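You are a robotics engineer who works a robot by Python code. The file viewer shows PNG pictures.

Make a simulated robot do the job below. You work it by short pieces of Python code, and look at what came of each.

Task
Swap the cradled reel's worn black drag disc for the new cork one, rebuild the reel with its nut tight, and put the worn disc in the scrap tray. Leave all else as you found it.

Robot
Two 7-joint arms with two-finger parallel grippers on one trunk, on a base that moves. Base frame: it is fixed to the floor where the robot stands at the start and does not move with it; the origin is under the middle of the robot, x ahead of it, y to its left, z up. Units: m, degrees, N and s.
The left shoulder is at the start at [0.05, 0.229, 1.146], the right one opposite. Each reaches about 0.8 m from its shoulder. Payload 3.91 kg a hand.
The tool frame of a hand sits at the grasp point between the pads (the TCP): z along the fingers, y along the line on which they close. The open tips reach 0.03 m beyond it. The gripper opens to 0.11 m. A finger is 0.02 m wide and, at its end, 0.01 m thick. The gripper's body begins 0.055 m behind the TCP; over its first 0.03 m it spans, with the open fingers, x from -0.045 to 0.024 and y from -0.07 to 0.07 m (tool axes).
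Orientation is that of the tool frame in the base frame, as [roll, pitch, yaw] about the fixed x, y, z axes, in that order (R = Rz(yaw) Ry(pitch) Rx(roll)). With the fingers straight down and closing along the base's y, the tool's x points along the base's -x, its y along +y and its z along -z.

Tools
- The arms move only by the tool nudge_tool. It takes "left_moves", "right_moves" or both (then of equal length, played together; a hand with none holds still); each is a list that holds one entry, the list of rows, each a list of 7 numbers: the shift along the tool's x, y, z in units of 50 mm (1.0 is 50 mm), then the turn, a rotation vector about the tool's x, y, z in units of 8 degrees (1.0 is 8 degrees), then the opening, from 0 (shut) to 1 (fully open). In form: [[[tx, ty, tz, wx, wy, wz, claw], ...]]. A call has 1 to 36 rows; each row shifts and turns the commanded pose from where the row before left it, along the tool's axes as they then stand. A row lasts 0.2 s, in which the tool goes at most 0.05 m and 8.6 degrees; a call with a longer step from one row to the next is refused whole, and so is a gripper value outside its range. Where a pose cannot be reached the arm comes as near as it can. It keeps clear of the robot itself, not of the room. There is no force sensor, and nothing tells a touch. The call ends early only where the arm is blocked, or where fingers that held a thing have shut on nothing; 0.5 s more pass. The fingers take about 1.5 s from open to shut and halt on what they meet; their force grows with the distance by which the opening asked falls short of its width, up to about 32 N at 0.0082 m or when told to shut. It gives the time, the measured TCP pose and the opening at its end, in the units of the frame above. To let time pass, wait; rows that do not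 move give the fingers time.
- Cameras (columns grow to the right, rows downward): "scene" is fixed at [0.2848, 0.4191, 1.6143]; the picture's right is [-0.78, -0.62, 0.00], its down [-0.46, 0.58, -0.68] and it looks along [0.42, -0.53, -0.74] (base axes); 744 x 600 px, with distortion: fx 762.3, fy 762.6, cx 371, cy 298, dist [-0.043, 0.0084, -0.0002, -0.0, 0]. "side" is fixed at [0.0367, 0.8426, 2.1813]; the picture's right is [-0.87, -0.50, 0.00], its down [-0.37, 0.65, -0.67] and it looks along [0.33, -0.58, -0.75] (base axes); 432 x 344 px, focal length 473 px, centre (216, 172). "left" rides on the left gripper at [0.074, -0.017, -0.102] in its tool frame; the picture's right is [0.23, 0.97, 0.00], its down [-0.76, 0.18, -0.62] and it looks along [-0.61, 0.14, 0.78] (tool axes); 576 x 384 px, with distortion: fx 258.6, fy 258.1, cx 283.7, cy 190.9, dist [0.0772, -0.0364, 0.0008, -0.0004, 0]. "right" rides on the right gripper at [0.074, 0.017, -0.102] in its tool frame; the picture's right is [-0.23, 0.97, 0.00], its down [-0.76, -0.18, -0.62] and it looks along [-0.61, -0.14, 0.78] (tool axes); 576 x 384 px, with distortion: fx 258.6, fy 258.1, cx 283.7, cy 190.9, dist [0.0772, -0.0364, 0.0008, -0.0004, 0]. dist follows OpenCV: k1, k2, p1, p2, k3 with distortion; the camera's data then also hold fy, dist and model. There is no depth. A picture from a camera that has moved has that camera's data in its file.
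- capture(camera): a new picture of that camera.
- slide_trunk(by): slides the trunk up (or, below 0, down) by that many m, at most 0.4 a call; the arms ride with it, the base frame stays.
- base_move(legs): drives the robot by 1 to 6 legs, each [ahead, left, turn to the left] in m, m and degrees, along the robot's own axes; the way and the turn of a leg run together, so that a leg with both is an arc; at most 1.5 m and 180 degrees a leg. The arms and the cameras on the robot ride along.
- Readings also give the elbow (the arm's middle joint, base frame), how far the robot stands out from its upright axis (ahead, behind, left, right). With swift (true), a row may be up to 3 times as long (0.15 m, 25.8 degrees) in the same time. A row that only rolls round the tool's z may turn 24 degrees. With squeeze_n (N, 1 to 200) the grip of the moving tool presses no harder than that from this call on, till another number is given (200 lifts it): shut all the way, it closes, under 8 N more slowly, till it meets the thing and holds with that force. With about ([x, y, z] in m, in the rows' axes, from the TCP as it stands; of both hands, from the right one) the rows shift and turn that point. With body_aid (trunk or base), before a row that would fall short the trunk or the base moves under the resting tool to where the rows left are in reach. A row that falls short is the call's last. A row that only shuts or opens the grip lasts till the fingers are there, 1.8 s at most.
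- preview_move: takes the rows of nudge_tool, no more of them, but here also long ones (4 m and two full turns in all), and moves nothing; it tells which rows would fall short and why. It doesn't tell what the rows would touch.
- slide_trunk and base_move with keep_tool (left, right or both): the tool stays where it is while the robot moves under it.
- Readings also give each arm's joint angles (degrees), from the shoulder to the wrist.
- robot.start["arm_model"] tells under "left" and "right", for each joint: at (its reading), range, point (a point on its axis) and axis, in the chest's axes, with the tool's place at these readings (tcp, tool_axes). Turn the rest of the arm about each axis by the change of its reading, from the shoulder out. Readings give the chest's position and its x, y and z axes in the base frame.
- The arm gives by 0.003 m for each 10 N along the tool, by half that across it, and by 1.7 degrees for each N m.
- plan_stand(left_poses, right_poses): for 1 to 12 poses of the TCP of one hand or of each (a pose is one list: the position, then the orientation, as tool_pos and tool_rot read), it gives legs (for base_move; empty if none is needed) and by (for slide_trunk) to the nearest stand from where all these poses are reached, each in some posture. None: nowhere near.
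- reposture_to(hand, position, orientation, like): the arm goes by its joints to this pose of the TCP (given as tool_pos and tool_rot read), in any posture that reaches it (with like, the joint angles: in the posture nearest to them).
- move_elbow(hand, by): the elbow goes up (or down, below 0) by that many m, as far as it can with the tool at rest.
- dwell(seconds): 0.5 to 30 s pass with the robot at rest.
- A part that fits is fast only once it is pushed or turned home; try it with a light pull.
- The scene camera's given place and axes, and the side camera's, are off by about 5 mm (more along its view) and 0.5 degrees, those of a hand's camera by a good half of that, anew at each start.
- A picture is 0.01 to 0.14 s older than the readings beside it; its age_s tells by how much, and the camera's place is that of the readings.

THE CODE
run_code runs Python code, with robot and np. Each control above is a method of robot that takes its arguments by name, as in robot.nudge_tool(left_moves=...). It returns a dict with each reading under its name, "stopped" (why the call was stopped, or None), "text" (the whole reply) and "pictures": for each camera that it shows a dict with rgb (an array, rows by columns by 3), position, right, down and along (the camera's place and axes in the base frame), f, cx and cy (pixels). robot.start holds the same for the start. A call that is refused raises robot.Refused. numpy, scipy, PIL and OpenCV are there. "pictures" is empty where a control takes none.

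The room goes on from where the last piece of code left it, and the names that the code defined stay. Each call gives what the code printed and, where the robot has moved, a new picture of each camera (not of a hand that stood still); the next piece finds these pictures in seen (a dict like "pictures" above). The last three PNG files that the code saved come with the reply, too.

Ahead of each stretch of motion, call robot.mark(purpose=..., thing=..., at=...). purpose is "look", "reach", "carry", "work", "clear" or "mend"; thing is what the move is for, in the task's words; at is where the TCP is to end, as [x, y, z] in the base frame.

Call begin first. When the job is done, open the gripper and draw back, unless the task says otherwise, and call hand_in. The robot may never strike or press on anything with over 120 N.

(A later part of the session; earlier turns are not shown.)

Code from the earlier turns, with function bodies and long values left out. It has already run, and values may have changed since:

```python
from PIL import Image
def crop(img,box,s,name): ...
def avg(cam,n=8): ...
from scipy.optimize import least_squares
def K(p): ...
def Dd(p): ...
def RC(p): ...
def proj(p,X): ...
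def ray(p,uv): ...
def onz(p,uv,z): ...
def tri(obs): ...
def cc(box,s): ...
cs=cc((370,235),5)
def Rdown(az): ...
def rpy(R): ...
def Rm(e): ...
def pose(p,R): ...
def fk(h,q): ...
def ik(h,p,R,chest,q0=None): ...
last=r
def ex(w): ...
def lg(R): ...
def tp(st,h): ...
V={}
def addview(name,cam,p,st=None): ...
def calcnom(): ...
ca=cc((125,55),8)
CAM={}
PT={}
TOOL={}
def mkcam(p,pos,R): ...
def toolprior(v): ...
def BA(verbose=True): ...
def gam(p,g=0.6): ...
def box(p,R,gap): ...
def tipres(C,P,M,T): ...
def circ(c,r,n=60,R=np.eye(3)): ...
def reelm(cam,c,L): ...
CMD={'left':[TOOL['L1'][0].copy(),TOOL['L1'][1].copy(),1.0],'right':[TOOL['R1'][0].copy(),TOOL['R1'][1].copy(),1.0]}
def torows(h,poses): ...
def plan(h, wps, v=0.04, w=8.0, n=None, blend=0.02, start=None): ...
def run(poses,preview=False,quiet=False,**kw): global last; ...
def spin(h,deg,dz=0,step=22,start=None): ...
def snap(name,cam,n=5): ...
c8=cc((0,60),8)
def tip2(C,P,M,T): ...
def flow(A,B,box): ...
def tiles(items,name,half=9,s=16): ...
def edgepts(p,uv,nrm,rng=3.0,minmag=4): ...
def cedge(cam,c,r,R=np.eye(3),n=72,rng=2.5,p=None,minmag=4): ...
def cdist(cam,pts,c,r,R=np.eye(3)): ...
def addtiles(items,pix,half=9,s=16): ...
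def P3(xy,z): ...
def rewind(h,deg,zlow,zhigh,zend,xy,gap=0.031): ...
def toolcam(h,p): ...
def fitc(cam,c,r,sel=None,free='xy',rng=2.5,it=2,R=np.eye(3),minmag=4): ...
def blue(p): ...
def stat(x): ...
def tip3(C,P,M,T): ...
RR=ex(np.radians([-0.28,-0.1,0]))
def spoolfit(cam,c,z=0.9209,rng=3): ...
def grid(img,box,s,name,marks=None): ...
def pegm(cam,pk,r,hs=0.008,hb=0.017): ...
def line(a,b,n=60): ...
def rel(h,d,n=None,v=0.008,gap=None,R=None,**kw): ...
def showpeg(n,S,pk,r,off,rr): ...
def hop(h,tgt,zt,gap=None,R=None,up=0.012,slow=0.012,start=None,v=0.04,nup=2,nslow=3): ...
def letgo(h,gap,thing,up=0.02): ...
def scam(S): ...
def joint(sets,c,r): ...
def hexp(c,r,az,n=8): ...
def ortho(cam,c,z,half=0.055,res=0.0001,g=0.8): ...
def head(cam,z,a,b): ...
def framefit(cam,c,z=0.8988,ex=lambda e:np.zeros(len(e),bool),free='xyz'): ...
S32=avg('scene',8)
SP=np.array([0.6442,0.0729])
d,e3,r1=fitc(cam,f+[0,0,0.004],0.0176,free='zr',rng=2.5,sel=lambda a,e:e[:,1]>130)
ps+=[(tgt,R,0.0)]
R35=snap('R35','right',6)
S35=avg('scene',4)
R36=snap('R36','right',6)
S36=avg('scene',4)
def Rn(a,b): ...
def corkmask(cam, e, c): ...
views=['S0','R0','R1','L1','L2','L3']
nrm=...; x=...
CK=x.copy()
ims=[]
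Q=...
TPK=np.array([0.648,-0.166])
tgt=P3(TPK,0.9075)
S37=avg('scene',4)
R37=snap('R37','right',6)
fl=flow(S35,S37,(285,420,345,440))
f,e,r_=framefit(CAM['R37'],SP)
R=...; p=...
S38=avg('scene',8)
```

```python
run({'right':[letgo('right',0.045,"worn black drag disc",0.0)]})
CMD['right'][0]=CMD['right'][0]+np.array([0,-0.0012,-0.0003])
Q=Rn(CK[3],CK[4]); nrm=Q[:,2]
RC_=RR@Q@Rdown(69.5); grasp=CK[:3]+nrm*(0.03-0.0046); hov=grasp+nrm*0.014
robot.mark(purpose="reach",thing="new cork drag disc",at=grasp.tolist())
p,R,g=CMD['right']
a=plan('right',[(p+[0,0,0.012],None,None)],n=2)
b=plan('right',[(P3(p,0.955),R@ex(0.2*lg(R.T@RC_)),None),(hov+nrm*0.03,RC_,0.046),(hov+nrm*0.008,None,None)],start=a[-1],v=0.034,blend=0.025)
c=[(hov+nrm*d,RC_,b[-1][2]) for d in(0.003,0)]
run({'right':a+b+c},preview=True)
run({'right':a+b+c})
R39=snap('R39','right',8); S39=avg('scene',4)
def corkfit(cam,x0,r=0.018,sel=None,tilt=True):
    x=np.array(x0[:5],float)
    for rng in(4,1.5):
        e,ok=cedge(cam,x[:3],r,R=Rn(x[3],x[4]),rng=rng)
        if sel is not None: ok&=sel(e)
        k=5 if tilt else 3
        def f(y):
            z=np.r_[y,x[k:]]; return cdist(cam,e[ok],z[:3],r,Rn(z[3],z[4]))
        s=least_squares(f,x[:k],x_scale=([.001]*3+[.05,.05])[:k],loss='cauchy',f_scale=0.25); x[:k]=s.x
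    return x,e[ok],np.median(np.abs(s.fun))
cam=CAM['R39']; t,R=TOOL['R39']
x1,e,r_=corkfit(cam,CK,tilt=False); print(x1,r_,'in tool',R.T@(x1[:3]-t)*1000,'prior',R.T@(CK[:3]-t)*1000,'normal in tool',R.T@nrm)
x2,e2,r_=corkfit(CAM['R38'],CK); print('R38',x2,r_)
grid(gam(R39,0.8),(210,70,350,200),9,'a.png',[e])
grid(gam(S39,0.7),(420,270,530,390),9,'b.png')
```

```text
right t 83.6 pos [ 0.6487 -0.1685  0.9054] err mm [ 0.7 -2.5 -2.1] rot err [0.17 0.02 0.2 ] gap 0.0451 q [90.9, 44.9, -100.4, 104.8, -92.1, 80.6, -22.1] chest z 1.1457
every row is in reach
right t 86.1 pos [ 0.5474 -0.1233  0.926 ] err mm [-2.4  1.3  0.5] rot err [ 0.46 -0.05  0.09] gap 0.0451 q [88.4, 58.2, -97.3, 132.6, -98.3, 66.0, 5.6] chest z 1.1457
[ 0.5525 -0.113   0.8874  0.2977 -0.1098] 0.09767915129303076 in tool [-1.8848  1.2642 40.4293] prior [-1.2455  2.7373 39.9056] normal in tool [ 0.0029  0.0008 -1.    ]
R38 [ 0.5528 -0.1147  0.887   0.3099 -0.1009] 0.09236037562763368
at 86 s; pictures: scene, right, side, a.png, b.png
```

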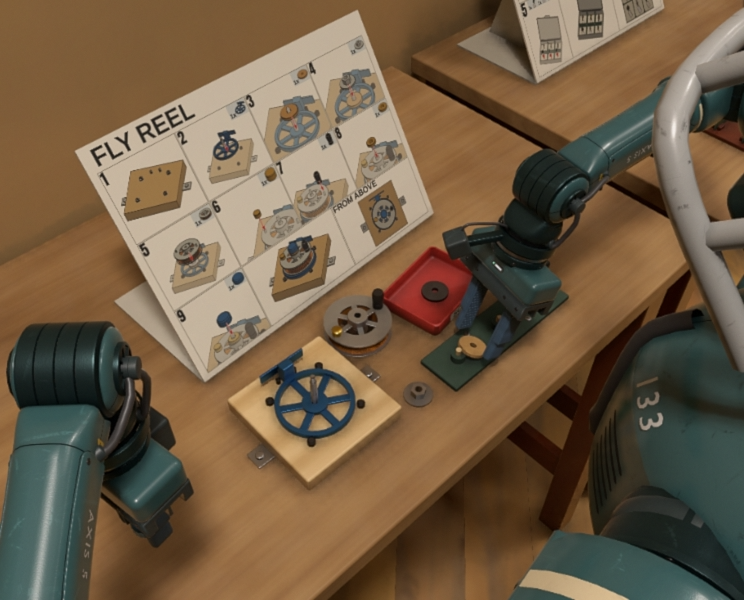

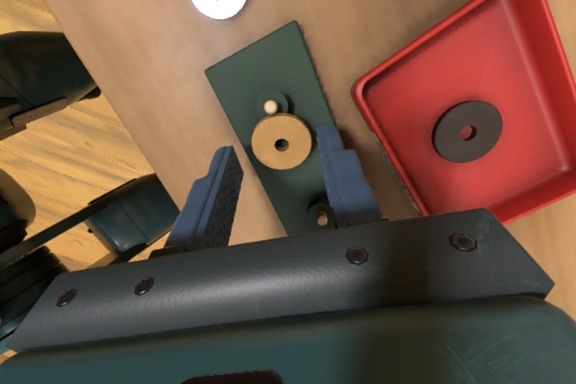

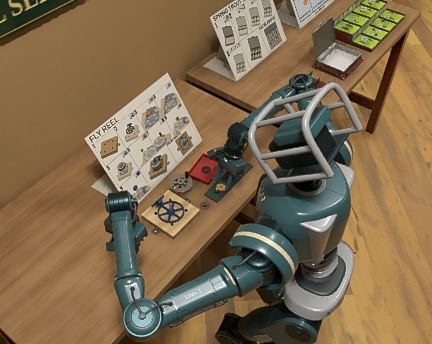

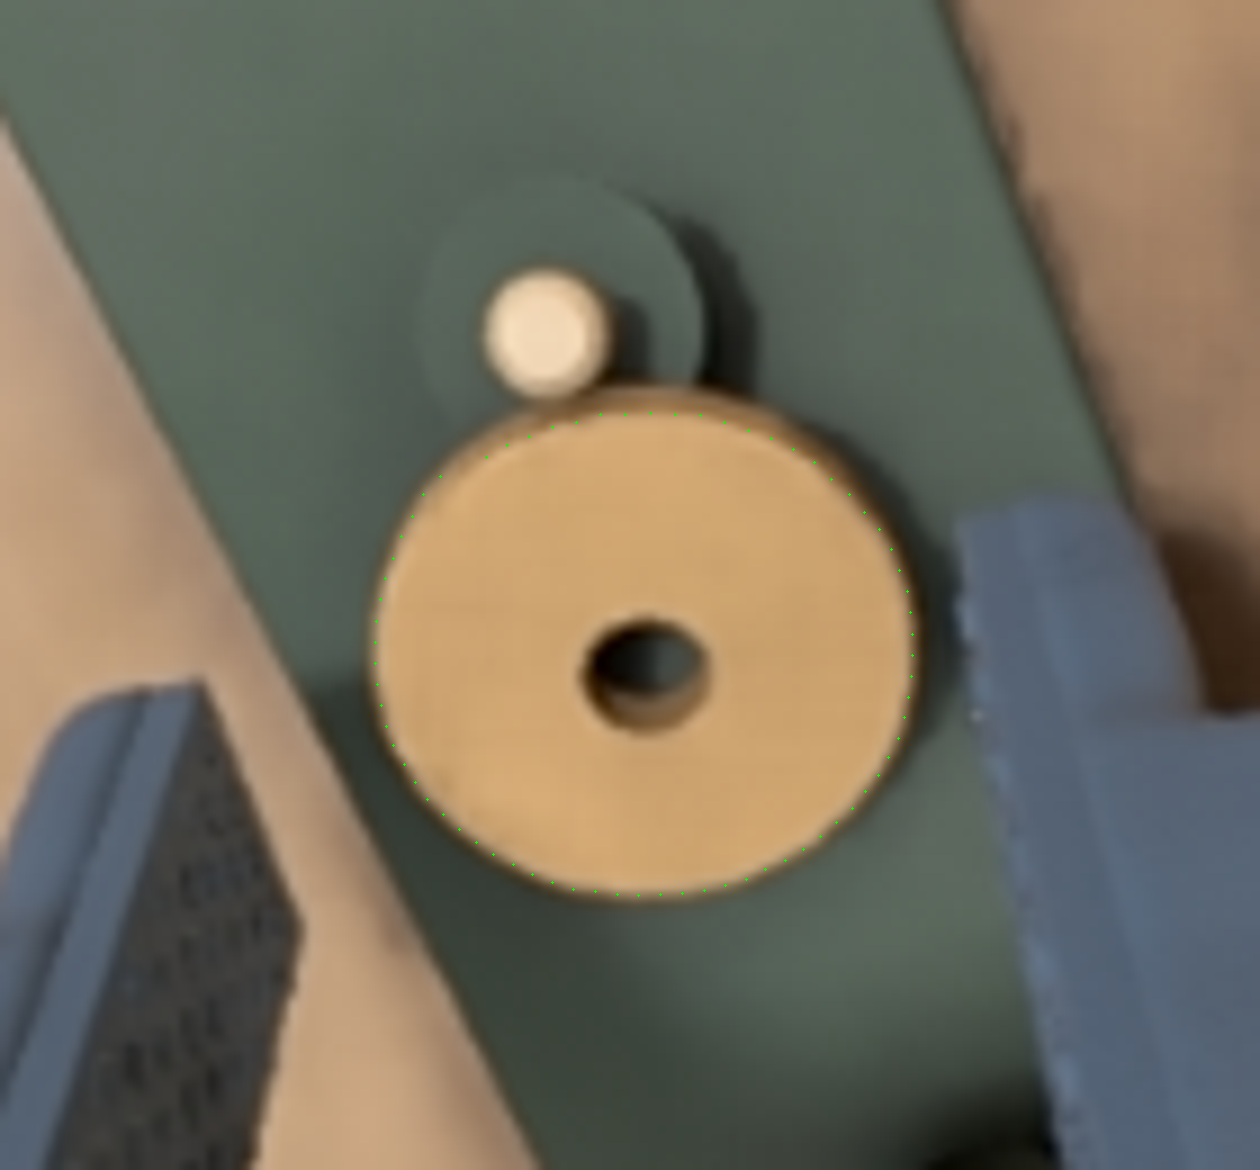

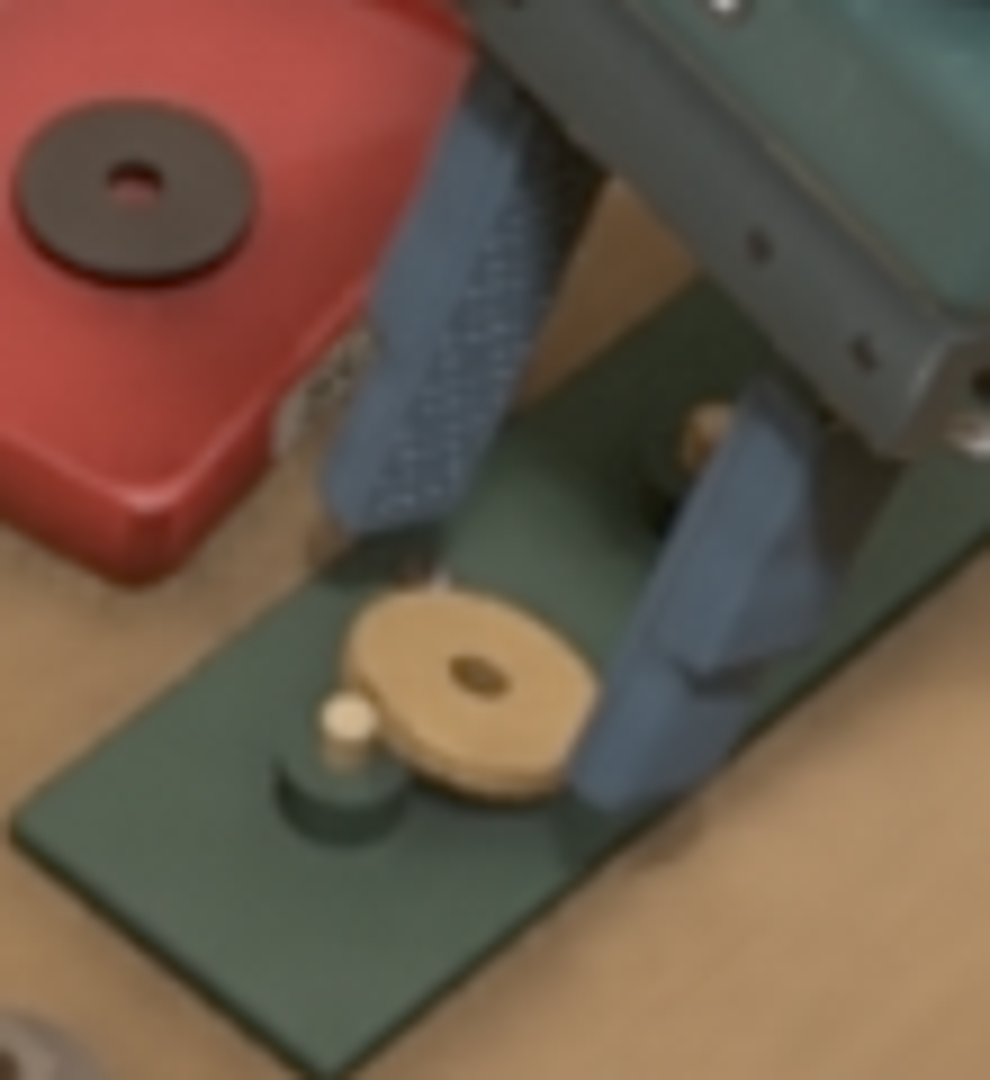

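```python
p,R,g=CMD['right']; tgt=p+R@np.array([-0.0015,0.0011,0.0150])
run({'right':plan('right',[(tgt,None,0.042)],n=4)})
R40=snap('R40','right',8)
cam=CAM['R40']; t,R=TOOL['R40']
x1,e,r_=corkfit(cam,x1,tilt=False); it=R.T@(x1[:3]-t)*1000; print(x1,r_,'in tool',it)
if abs(it[0])<1.5 and abs(it[1])<1.0 and 24<it[2]<26.5:
    p,R,g=CMD['right']; run({'right':[(p,R,0.0)]},squeeze_n=12)
R41=snap('R41','right',8); cam=CAM['R41']; t,R=TOOL['R41']
x3,e,r_=corkfit(cam,x1,sel=lambda e:e[:,0]<306); print(r_,'in tool',R.T@(x3[:3]-t)*1000,R.T@Rn(x3[3],x3[4])[:,2])
Image.fromarray(np.hstack([grid(gam(x,0.8),(220,90,340,210),6.5,None) for x in(R40,R41)])).save('a.png')
```

```text
right t 87.2 pos [ 0.5514 -0.1213  0.9092] err mm [-0.6  0.7 -1.6] rot err [ 0.42 -0.14  0.06] gap 0.0425 q [86.3, 57.3, -98.3, 131.3, -101.0, 64.6, 5.6] chest z 1.1457
[ 0.5527 -0.1138  0.8868  0.2977 -0.1098] 0.09016580319220122 in tool [-0.1093 -1.1204 24.9768]
0.09155789277250691 in tool [ 0.2168 -1.0075 24.3429] [-0.0122  0.0025 -0.9999]
at 87 s; pictures: scene, right, side, a.png
```

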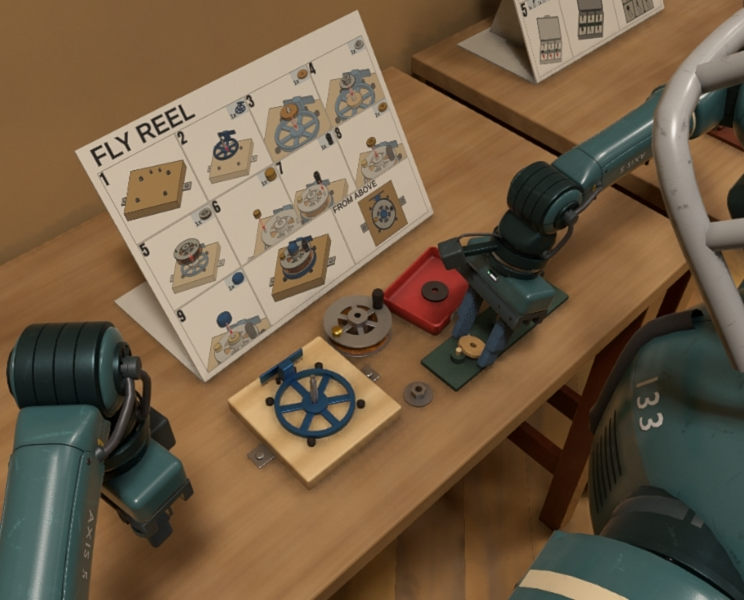

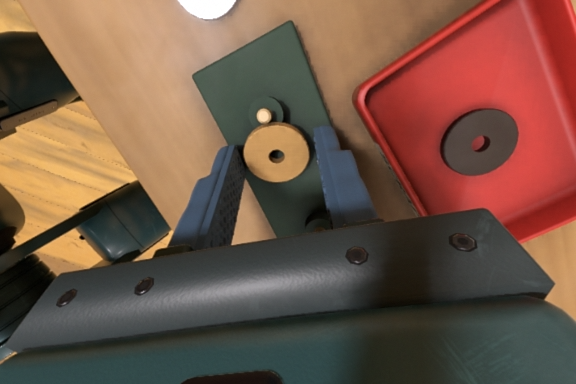

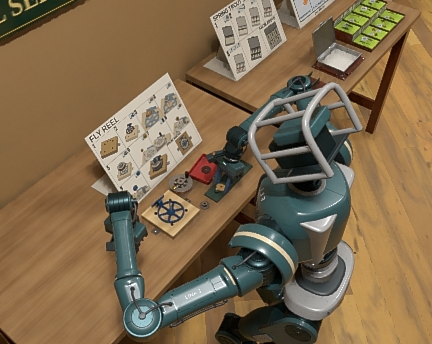

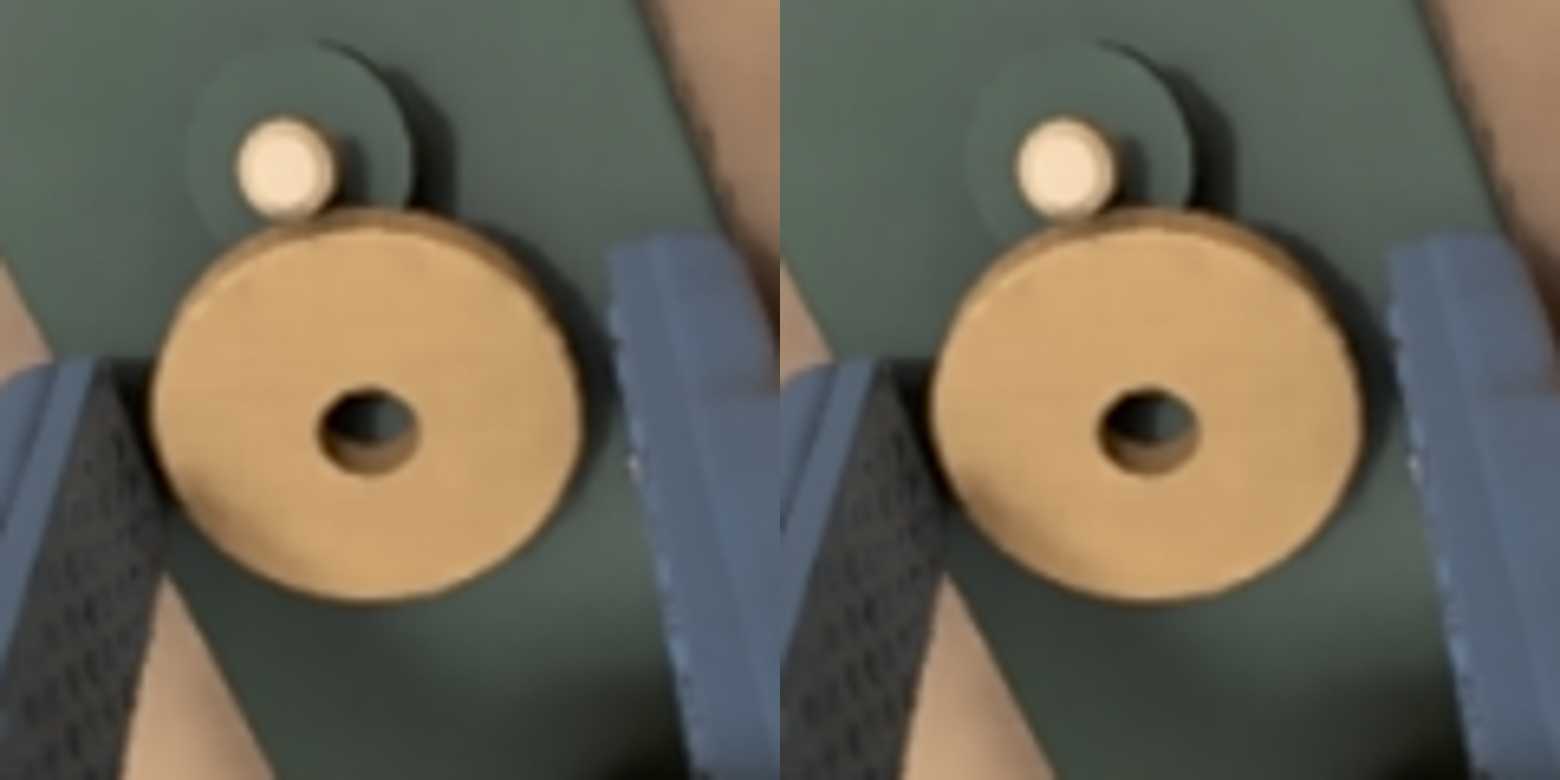

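```python
p,R,g=CMD['right']; run({'right':[(p,R,0.0)]},squeeze_n=14)
R41=snap('R41','right',8)
def inhand(n,r=0.018,x0=(0,0.0005,-0.025,0,0),sel=lambda e:e[:,0]<306,tilt=True):
    cam=toolcam('right',V[n]['pic']); x,e,r_=corkfit(cam,x0,r,sel,tilt); print(n,'in hand',(x[:3]*[1000,-1000,-1000]).round(2),'tilt',np.degrees(x[3:]).round(1),round(r_,2)); return x,e
inhand('R41')
if 0.034<last['right_finger_gap']<0.037:
    SP=np.array([0.6446,0.0731])
    robot.mark(purpose="carry",thing="new cork drag disc",at=P3(SP,0.928).tolist())
    p,R,g=CMD['right']; Rv=RR@Rdown(82); tgt=P3(SP,0.984)
    a=plan('right',[(p+nrm*0.012,None,None)],n=2)
    b=plan('right',[(p+nrm*0.02+[0,0,0.04],R@ex(0.2*lg(R.T@Rv)),None),((0.60,-0.02,1.0),R@ex(0.75*lg(R.T@Rv)),None),(P3(SP,1.01),Rv,None),(tgt+[0,0,0.009],None,None)],start=a[-1],v=0.034,blend=0.04)
    c=[(tgt+[0,0,d],Rv,g) for d in(0.004,0.001,0)]
    run({'right':a+b+c})
R42=snap('R42','right',8); S42=avg('scene',6)
xh,e=inhand('R42')
cam=CAM['R42']; t,R=TOOL['R42']
exf=lambda e:((e[:,1]>122)&(e[:,0]>240)&(e[:,0]<345)&~((e[:,0]>333)&(e[:,1]<145)))|((e[:,1]>141)&(e[:,0]>215))
f,e2,r_=framefit(cam,SP,ex=exf); print('frame',f,r_,'disc-frame',((t+R@(xh[:3]*[1,-1,-1]))-f)*1000)
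grid(gam(R42,0.8),(200,30,370,200),8,'a.png',[e,e2])
grid(gam(S42,0.7),(275,335,355,420),12,'b.png')
```

```text
right t 88.2 pos [ 0.5513 -0.1213  0.9092] err mm [-0.7  0.7 -1.6] rot err [ 0.42 -0.14  0.06] gap 0.0351 q [86.3, 57.3, -98.3, 131.3, -101.0, 64.6, 5.6] chest z 1.1457
R41 in hand [ 0.57 -0.69 24.17] tilt [ 0.5 -0.5] 0.11
right t 91.6 pos [0.6442 0.0752 0.9848] err mm [-0.4  2.1  0.8] rot err [ 0.14 -0.18 -0.3 ] gap 0.0349 q [97.5, 4.6, -94.2, 82.3, -82.4, 87.5, -4.5] chest z 1.1456
R42 in hand [ 1.23 -0.92 23.52] tilt [-2.3 -0.5] 0.14
frame [0.6439 0.0732 0.8995] 0.1002894978569859 disc-frame [-0.8067  2.8017 61.365 ]
at 92 s; pictures: scene, right, side, a.png, b.png
```

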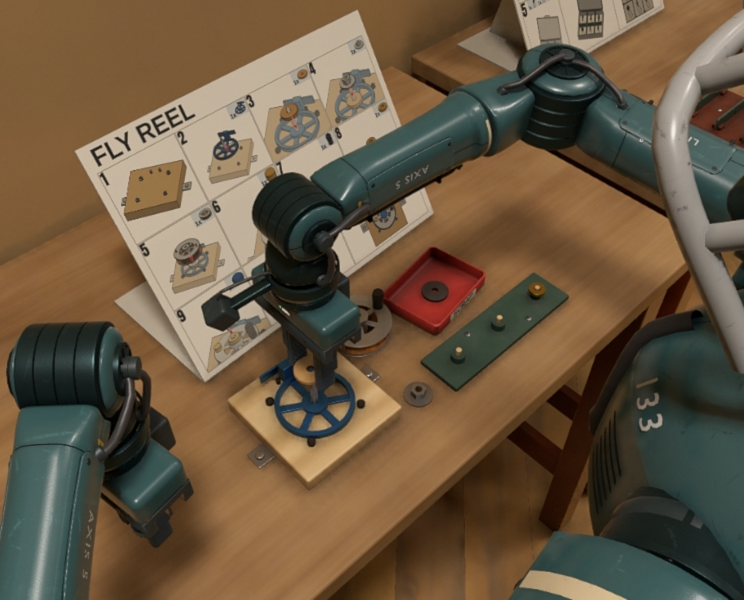

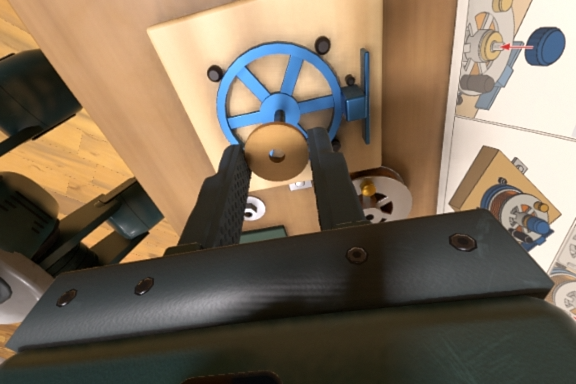

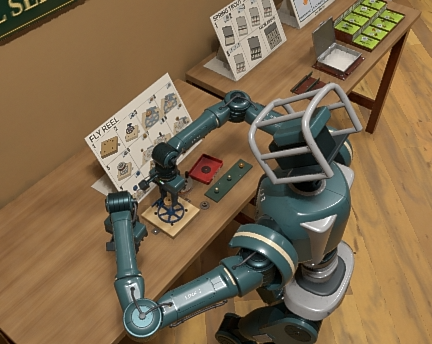

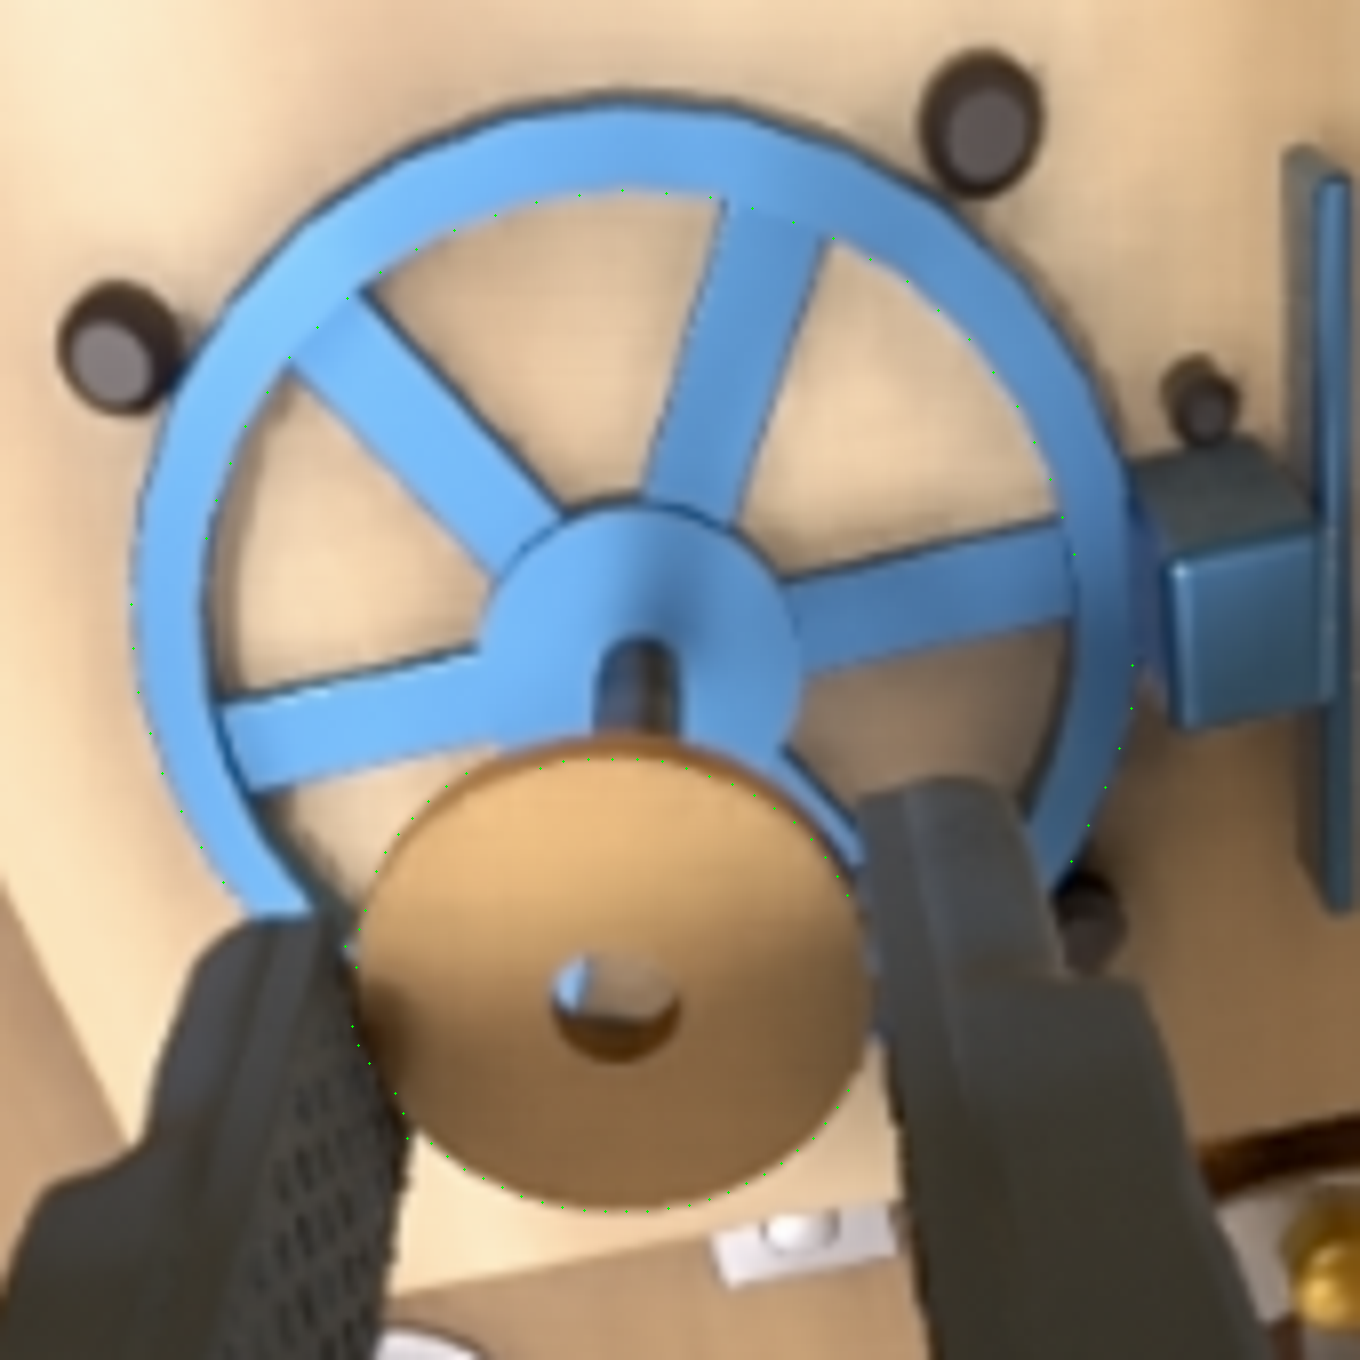

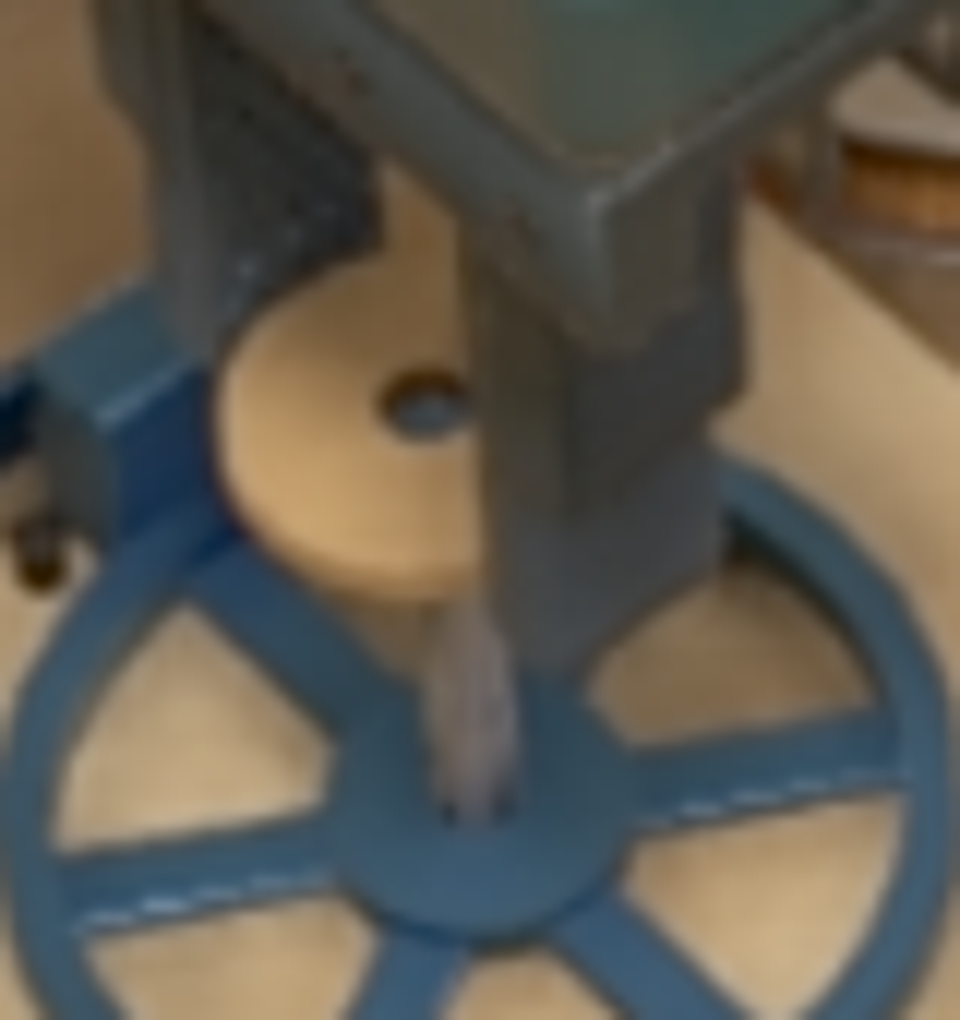

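```python
CH=np.array([0.0005,-0.0007,0.0244])
def chk(n,off,exf=exf,img=True):
    snap(n,'right',8); S=avg('scene',5); cam=CAM[n]; t,R=TOOL[n]
    f,e2,r_=framefit(cam,SP,ex=exf); print('frame',f,round(r_,2),'part-frame',(((t+R@off)-f)*1000).round(2),'ring in scene',flow(S38,S,(285,425,345,440)))
    if img:
        Image.fromarray(np.hstack([grid(gam(cam,0.8),(200,35,365,205),6,None,[e2,(proj(cam,circ(f+[0,0,0.046],0.0025,16)),(255,0,0))]),grid(gam(S,0.7),(285,333,345,435),10,None)])).save('a.png')
    return S
rel('right',[0.6,-2.0,-9],n=3)
S43=chk('R43',CH)
```

```text
right t 92.5 pos [0.6445 0.0733 0.9746] err mm [-0.7  2.2 -0.4] rot err [ 0.14 -0.18 -0.3 ] gap 0.0349 q [96.7, 5.0, -94.8, 82.7, -83.1, 86.8, -4.4] chest z 1.1456
frame [0.6436 0.0735 0.8989] 0.14 part-frame [-0.29 -0.08 51.59] ring in scene [-0.01 -0.06  1.  ]
at 93 s; pictures: scene, right, side, a.png
```

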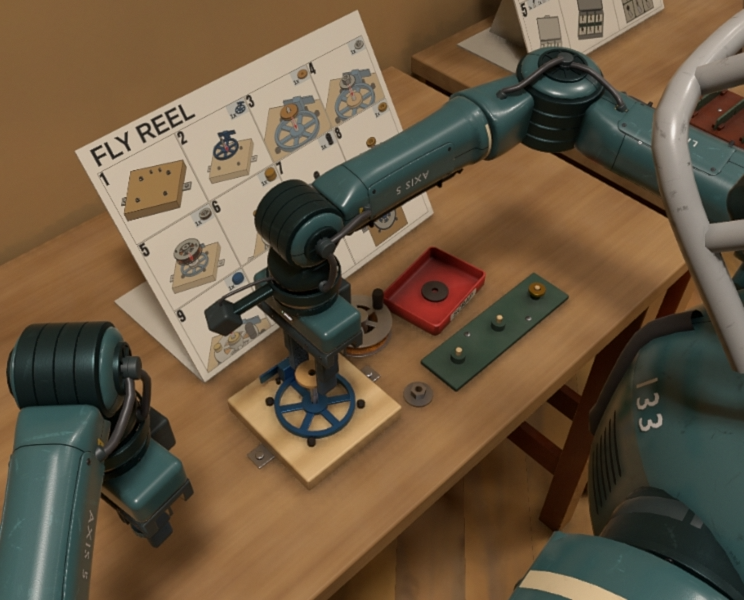

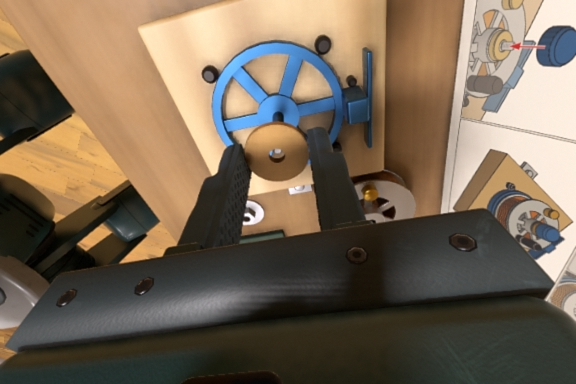

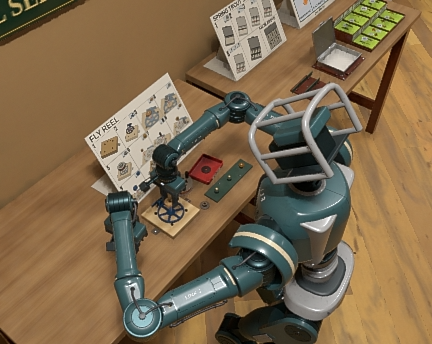

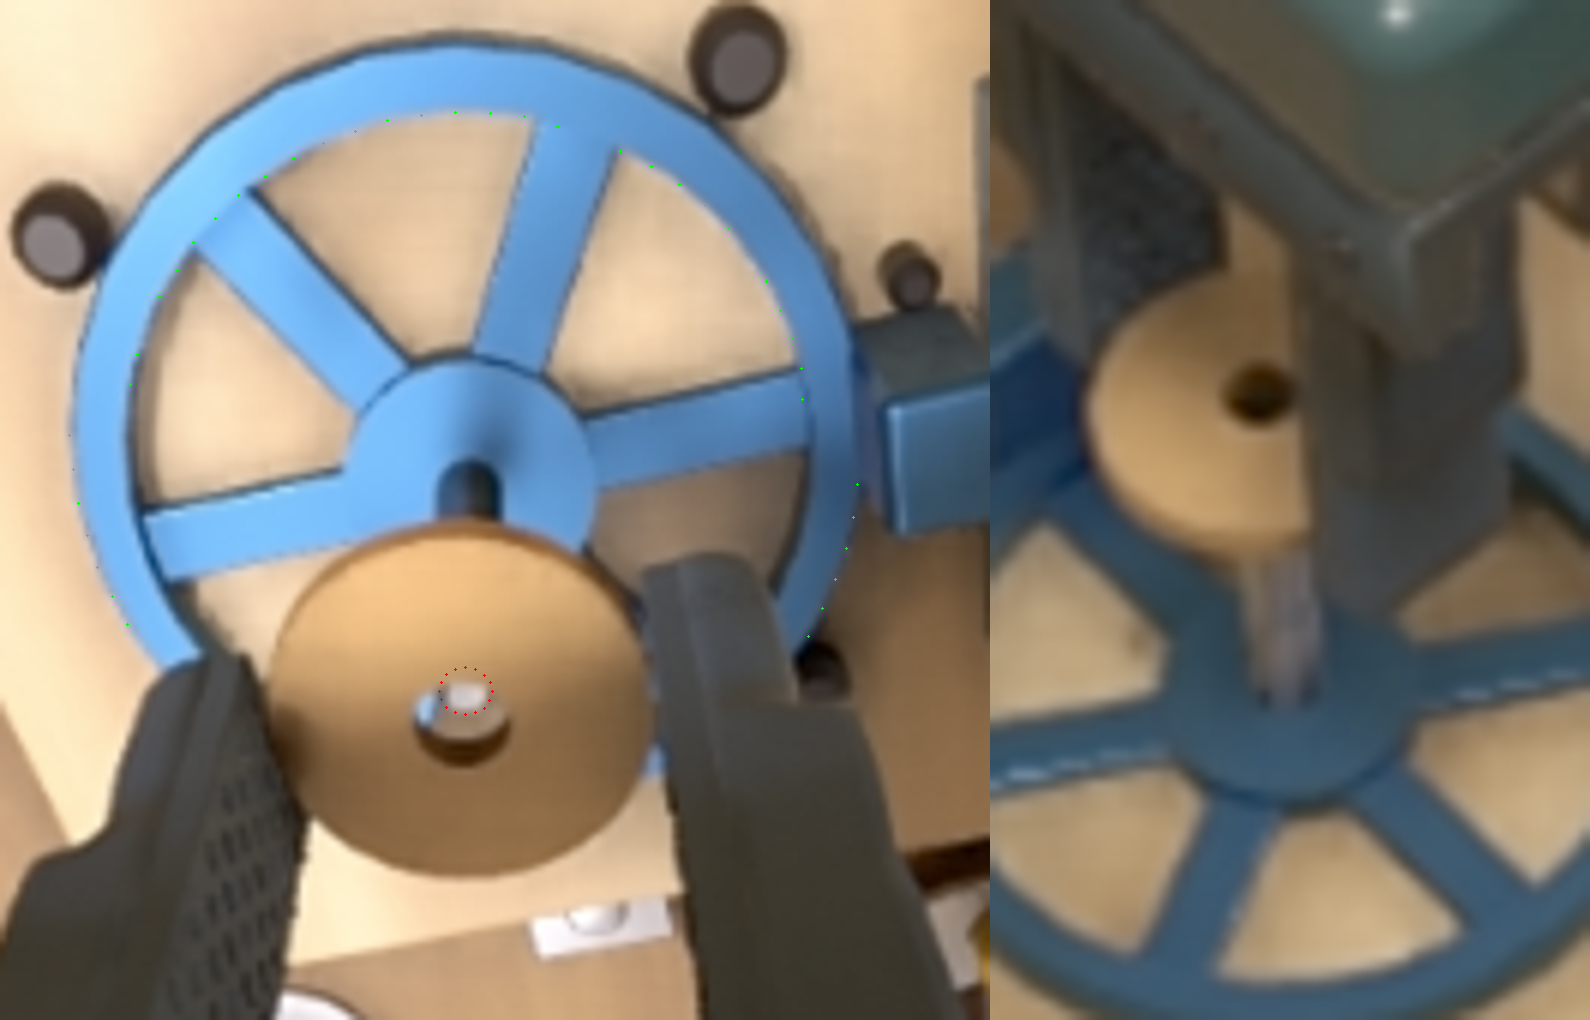

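```python
rel('right',[0.2,0,-17],n=5)
S44=chk('R44',CH); inhand('R44',sel=lambda e:(e[:,0]<306)&~((e[:,0]>266)&(e[:,0]<288)&(e[:,1]>160)))
```

```text
right t 94.0 pos [0.6441 0.0719 0.9574] err mm [-1.3  0.8 -0.6] rot err [ 0.14 -0.18 -0.3 ] gap 0.0349 q [95.1, 5.1, -95.9, 83.0, -84.5, 85.3, -4.3] chest z 1.1456
frame [0.6431 0.0723 0.8982] 0.14 part-frame [-0.53 -0.63 34.85] ring in scene [ 0.33 -0.3   0.99]
R44 in hand [ 1.8  -0.72 22.54] tilt [-2.8 -1.8] 0.25
at 94 s; pictures: scene, right, side, a.png
```

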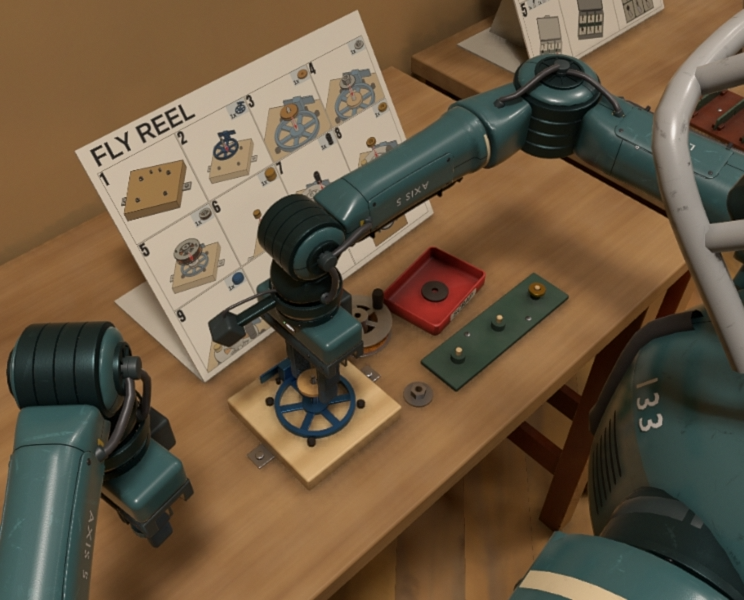

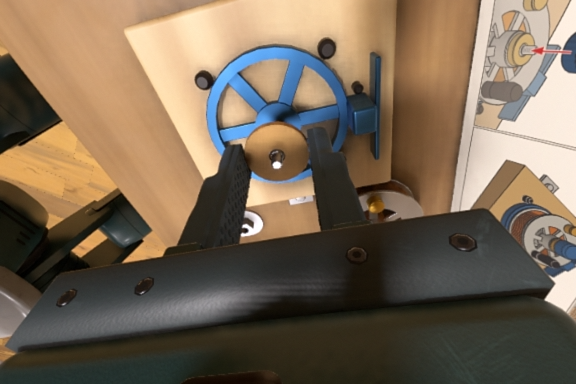

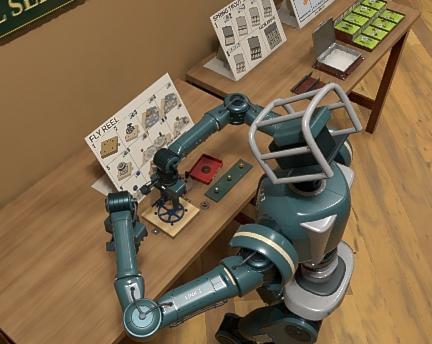

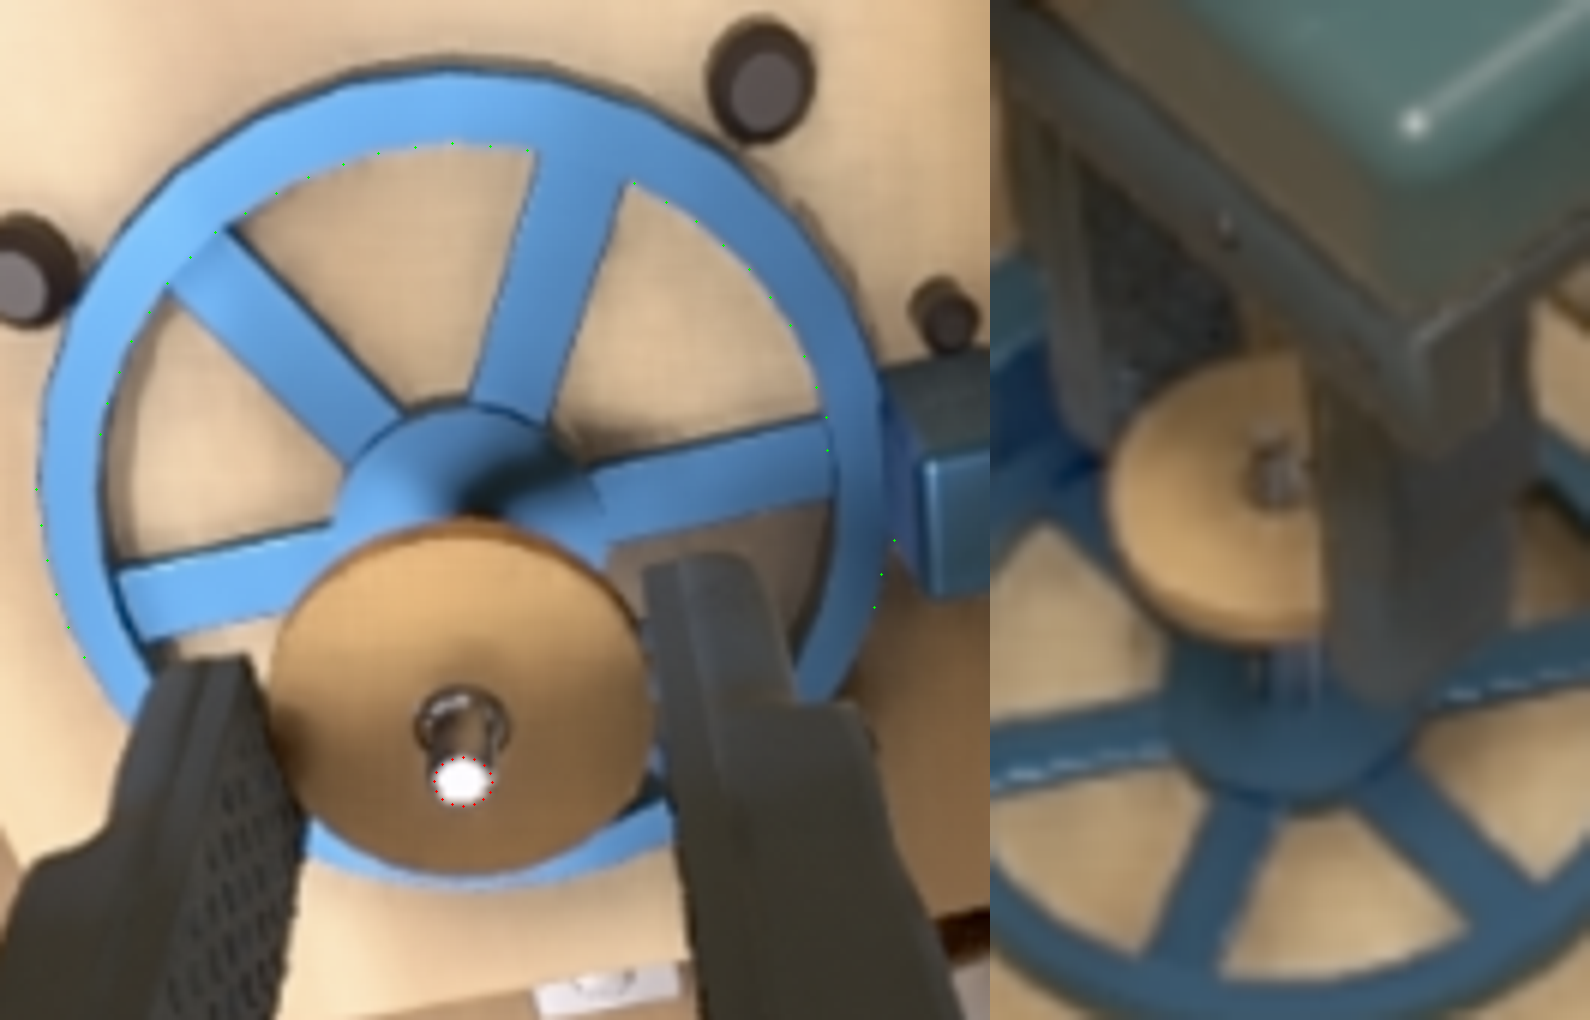

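```python
p,R,g=CMD['right']; tgt=p+np.array([0.4,0.6,-31.0])/1000
ps=plan('right',[(tgt+[0,0,0.002],None,None)],n=5)+[(tgt,R,g)]
run({'right':ps})
exg=lambda e:((e[:,1]>124)&(e[:,0]>303)&(e[:,0]<333+(e[:,1]>145)*25))|((e[:,1]>141)&(e[:,0]>212-(e[:,1]>168)*15)&(e[:,0]<254))
S45=chk('R45',CH,exf=exg)
```

```text
right t 95.7 pos [0.6448 0.0714 0.9265] err mm [-1.  -0.3 -0.5] rot err [ 0.14 -0.18 -0.3 ] gap 0.0349 q [92.3, 4.7, -98.0, 82.5, -87.0, 82.6, -4.2] chest z 1.1456
frame [0.644  0.0724 0.8988] 0.15 part-frame [-0.04  0.    4.11] ring in scene [ 0.18 -0.44  0.98]
at 96 s; pictures: scene, right, side, a.png
```

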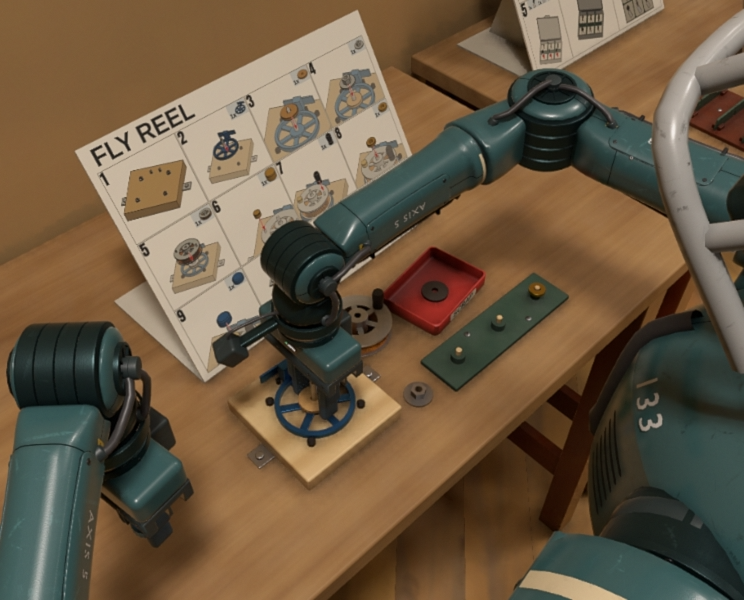

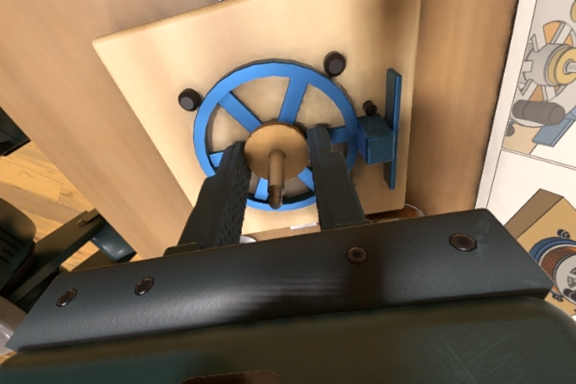

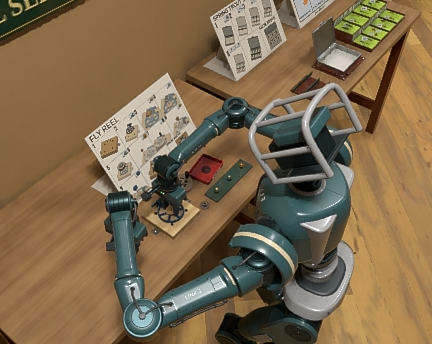

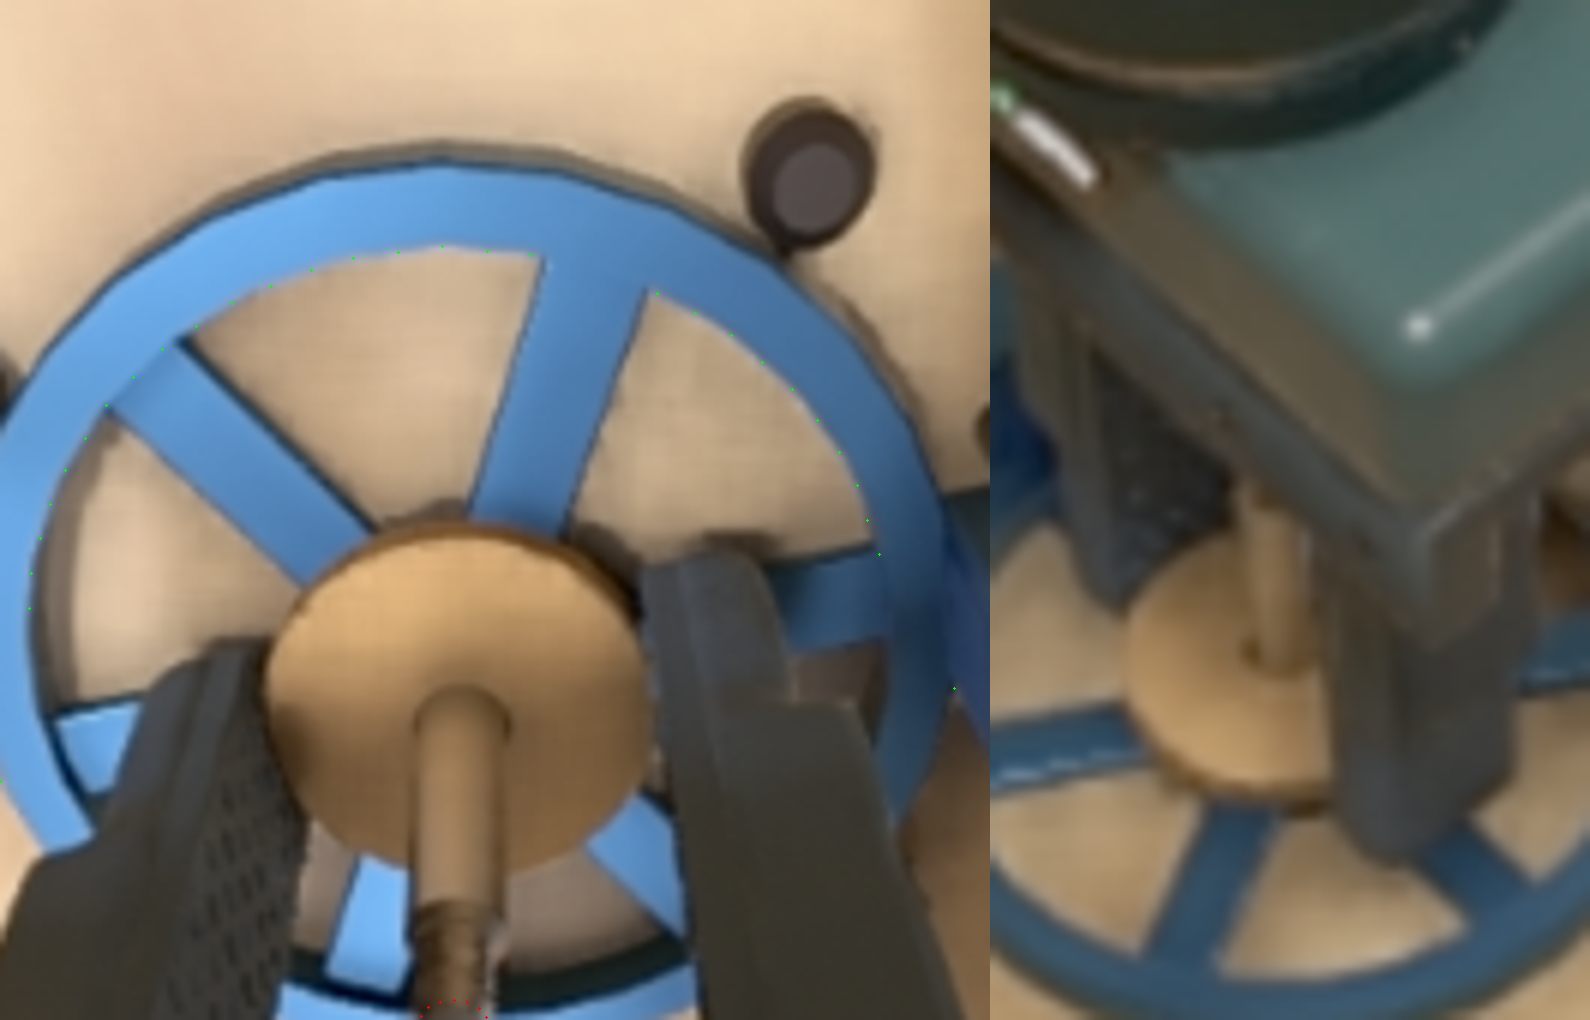

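```python
run({'right':[letgo('right',0.044,"new cork drag disc",0.0)]})
R46=snap('R46','right',6); print('disc moved',flow(R45,R46,(252,112,300,150)),'frame',flow(R45,R46,(215,55,320,100)))
HP=np.array([0.569,-0.0246])
robot.mark(purpose="reach",thing="drive hub",at=P3(HP,0.9045).tolist())
p,R,g=CMD['right']; Rh=RR@Rdown(110); tgt=P3(HP,0.918)
a=plan('right',[(p+[0,0,0.012],None,None)],n=2)
b=plan('right',[(P3(p,1.0),None,None),(P3(HP,0.98),Rh,0.028),(tgt+[0,0,0.012],None,0.026)],start=a[-1],v=0.035,blend=0.03)
c=[(tgt+[0,0,d],Rh,b[-1][2]) for d in(0.005,0.0015,0)]
run({'right':a+b+c})
R47=snap('R47','right',8); S47=avg('scene',8)
cam=CAM['R47']; t,R=TOOL['R47']
d,e3,r1=fitc(cam,P3(HP,0.8735),0.0178,free='xyz',rng=3,sel=lambda a,e:(e[:,0]<298)&((e[:,0]>262)|(e[:,1]<139))); print('plate',d,r1,(d[:3]-t)*1000)
grid(gam(R47,0.8),(230,100,330,190),12,'a.png',[e3,proj(cam,hexp(d[:3]+[0,0,0.008],0.0092,-10.2))])
Image.fromarray(np.hstack([grid(gam(x,0.7),(265,360,365,450),8,None) for x in(S32,S47)])).save('b.png')
```

```text
right t 96.2 pos [0.6449 0.0714 0.9263] err mm [-0.9 -0.3 -0.7] rot err [ 0.14 -0.18 -0.3 ] gap 0.044 q [92.3, 4.6, -98.0, 82.5, -87.0, 82.6, -4.2] chest z 1.1456
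Traceback (most recent call last):
  File "code58", line 3, in <module>
    R46=snap('R46','right',6); print('disc moved',flow(R45,R46,(252,112,300,150)),'frame',flow(R45,R46,(215,55,320,100)))
                                                       ^^^
NameError: name 'R45' is not defined
at 96 s; pictures: scene, right, side
```

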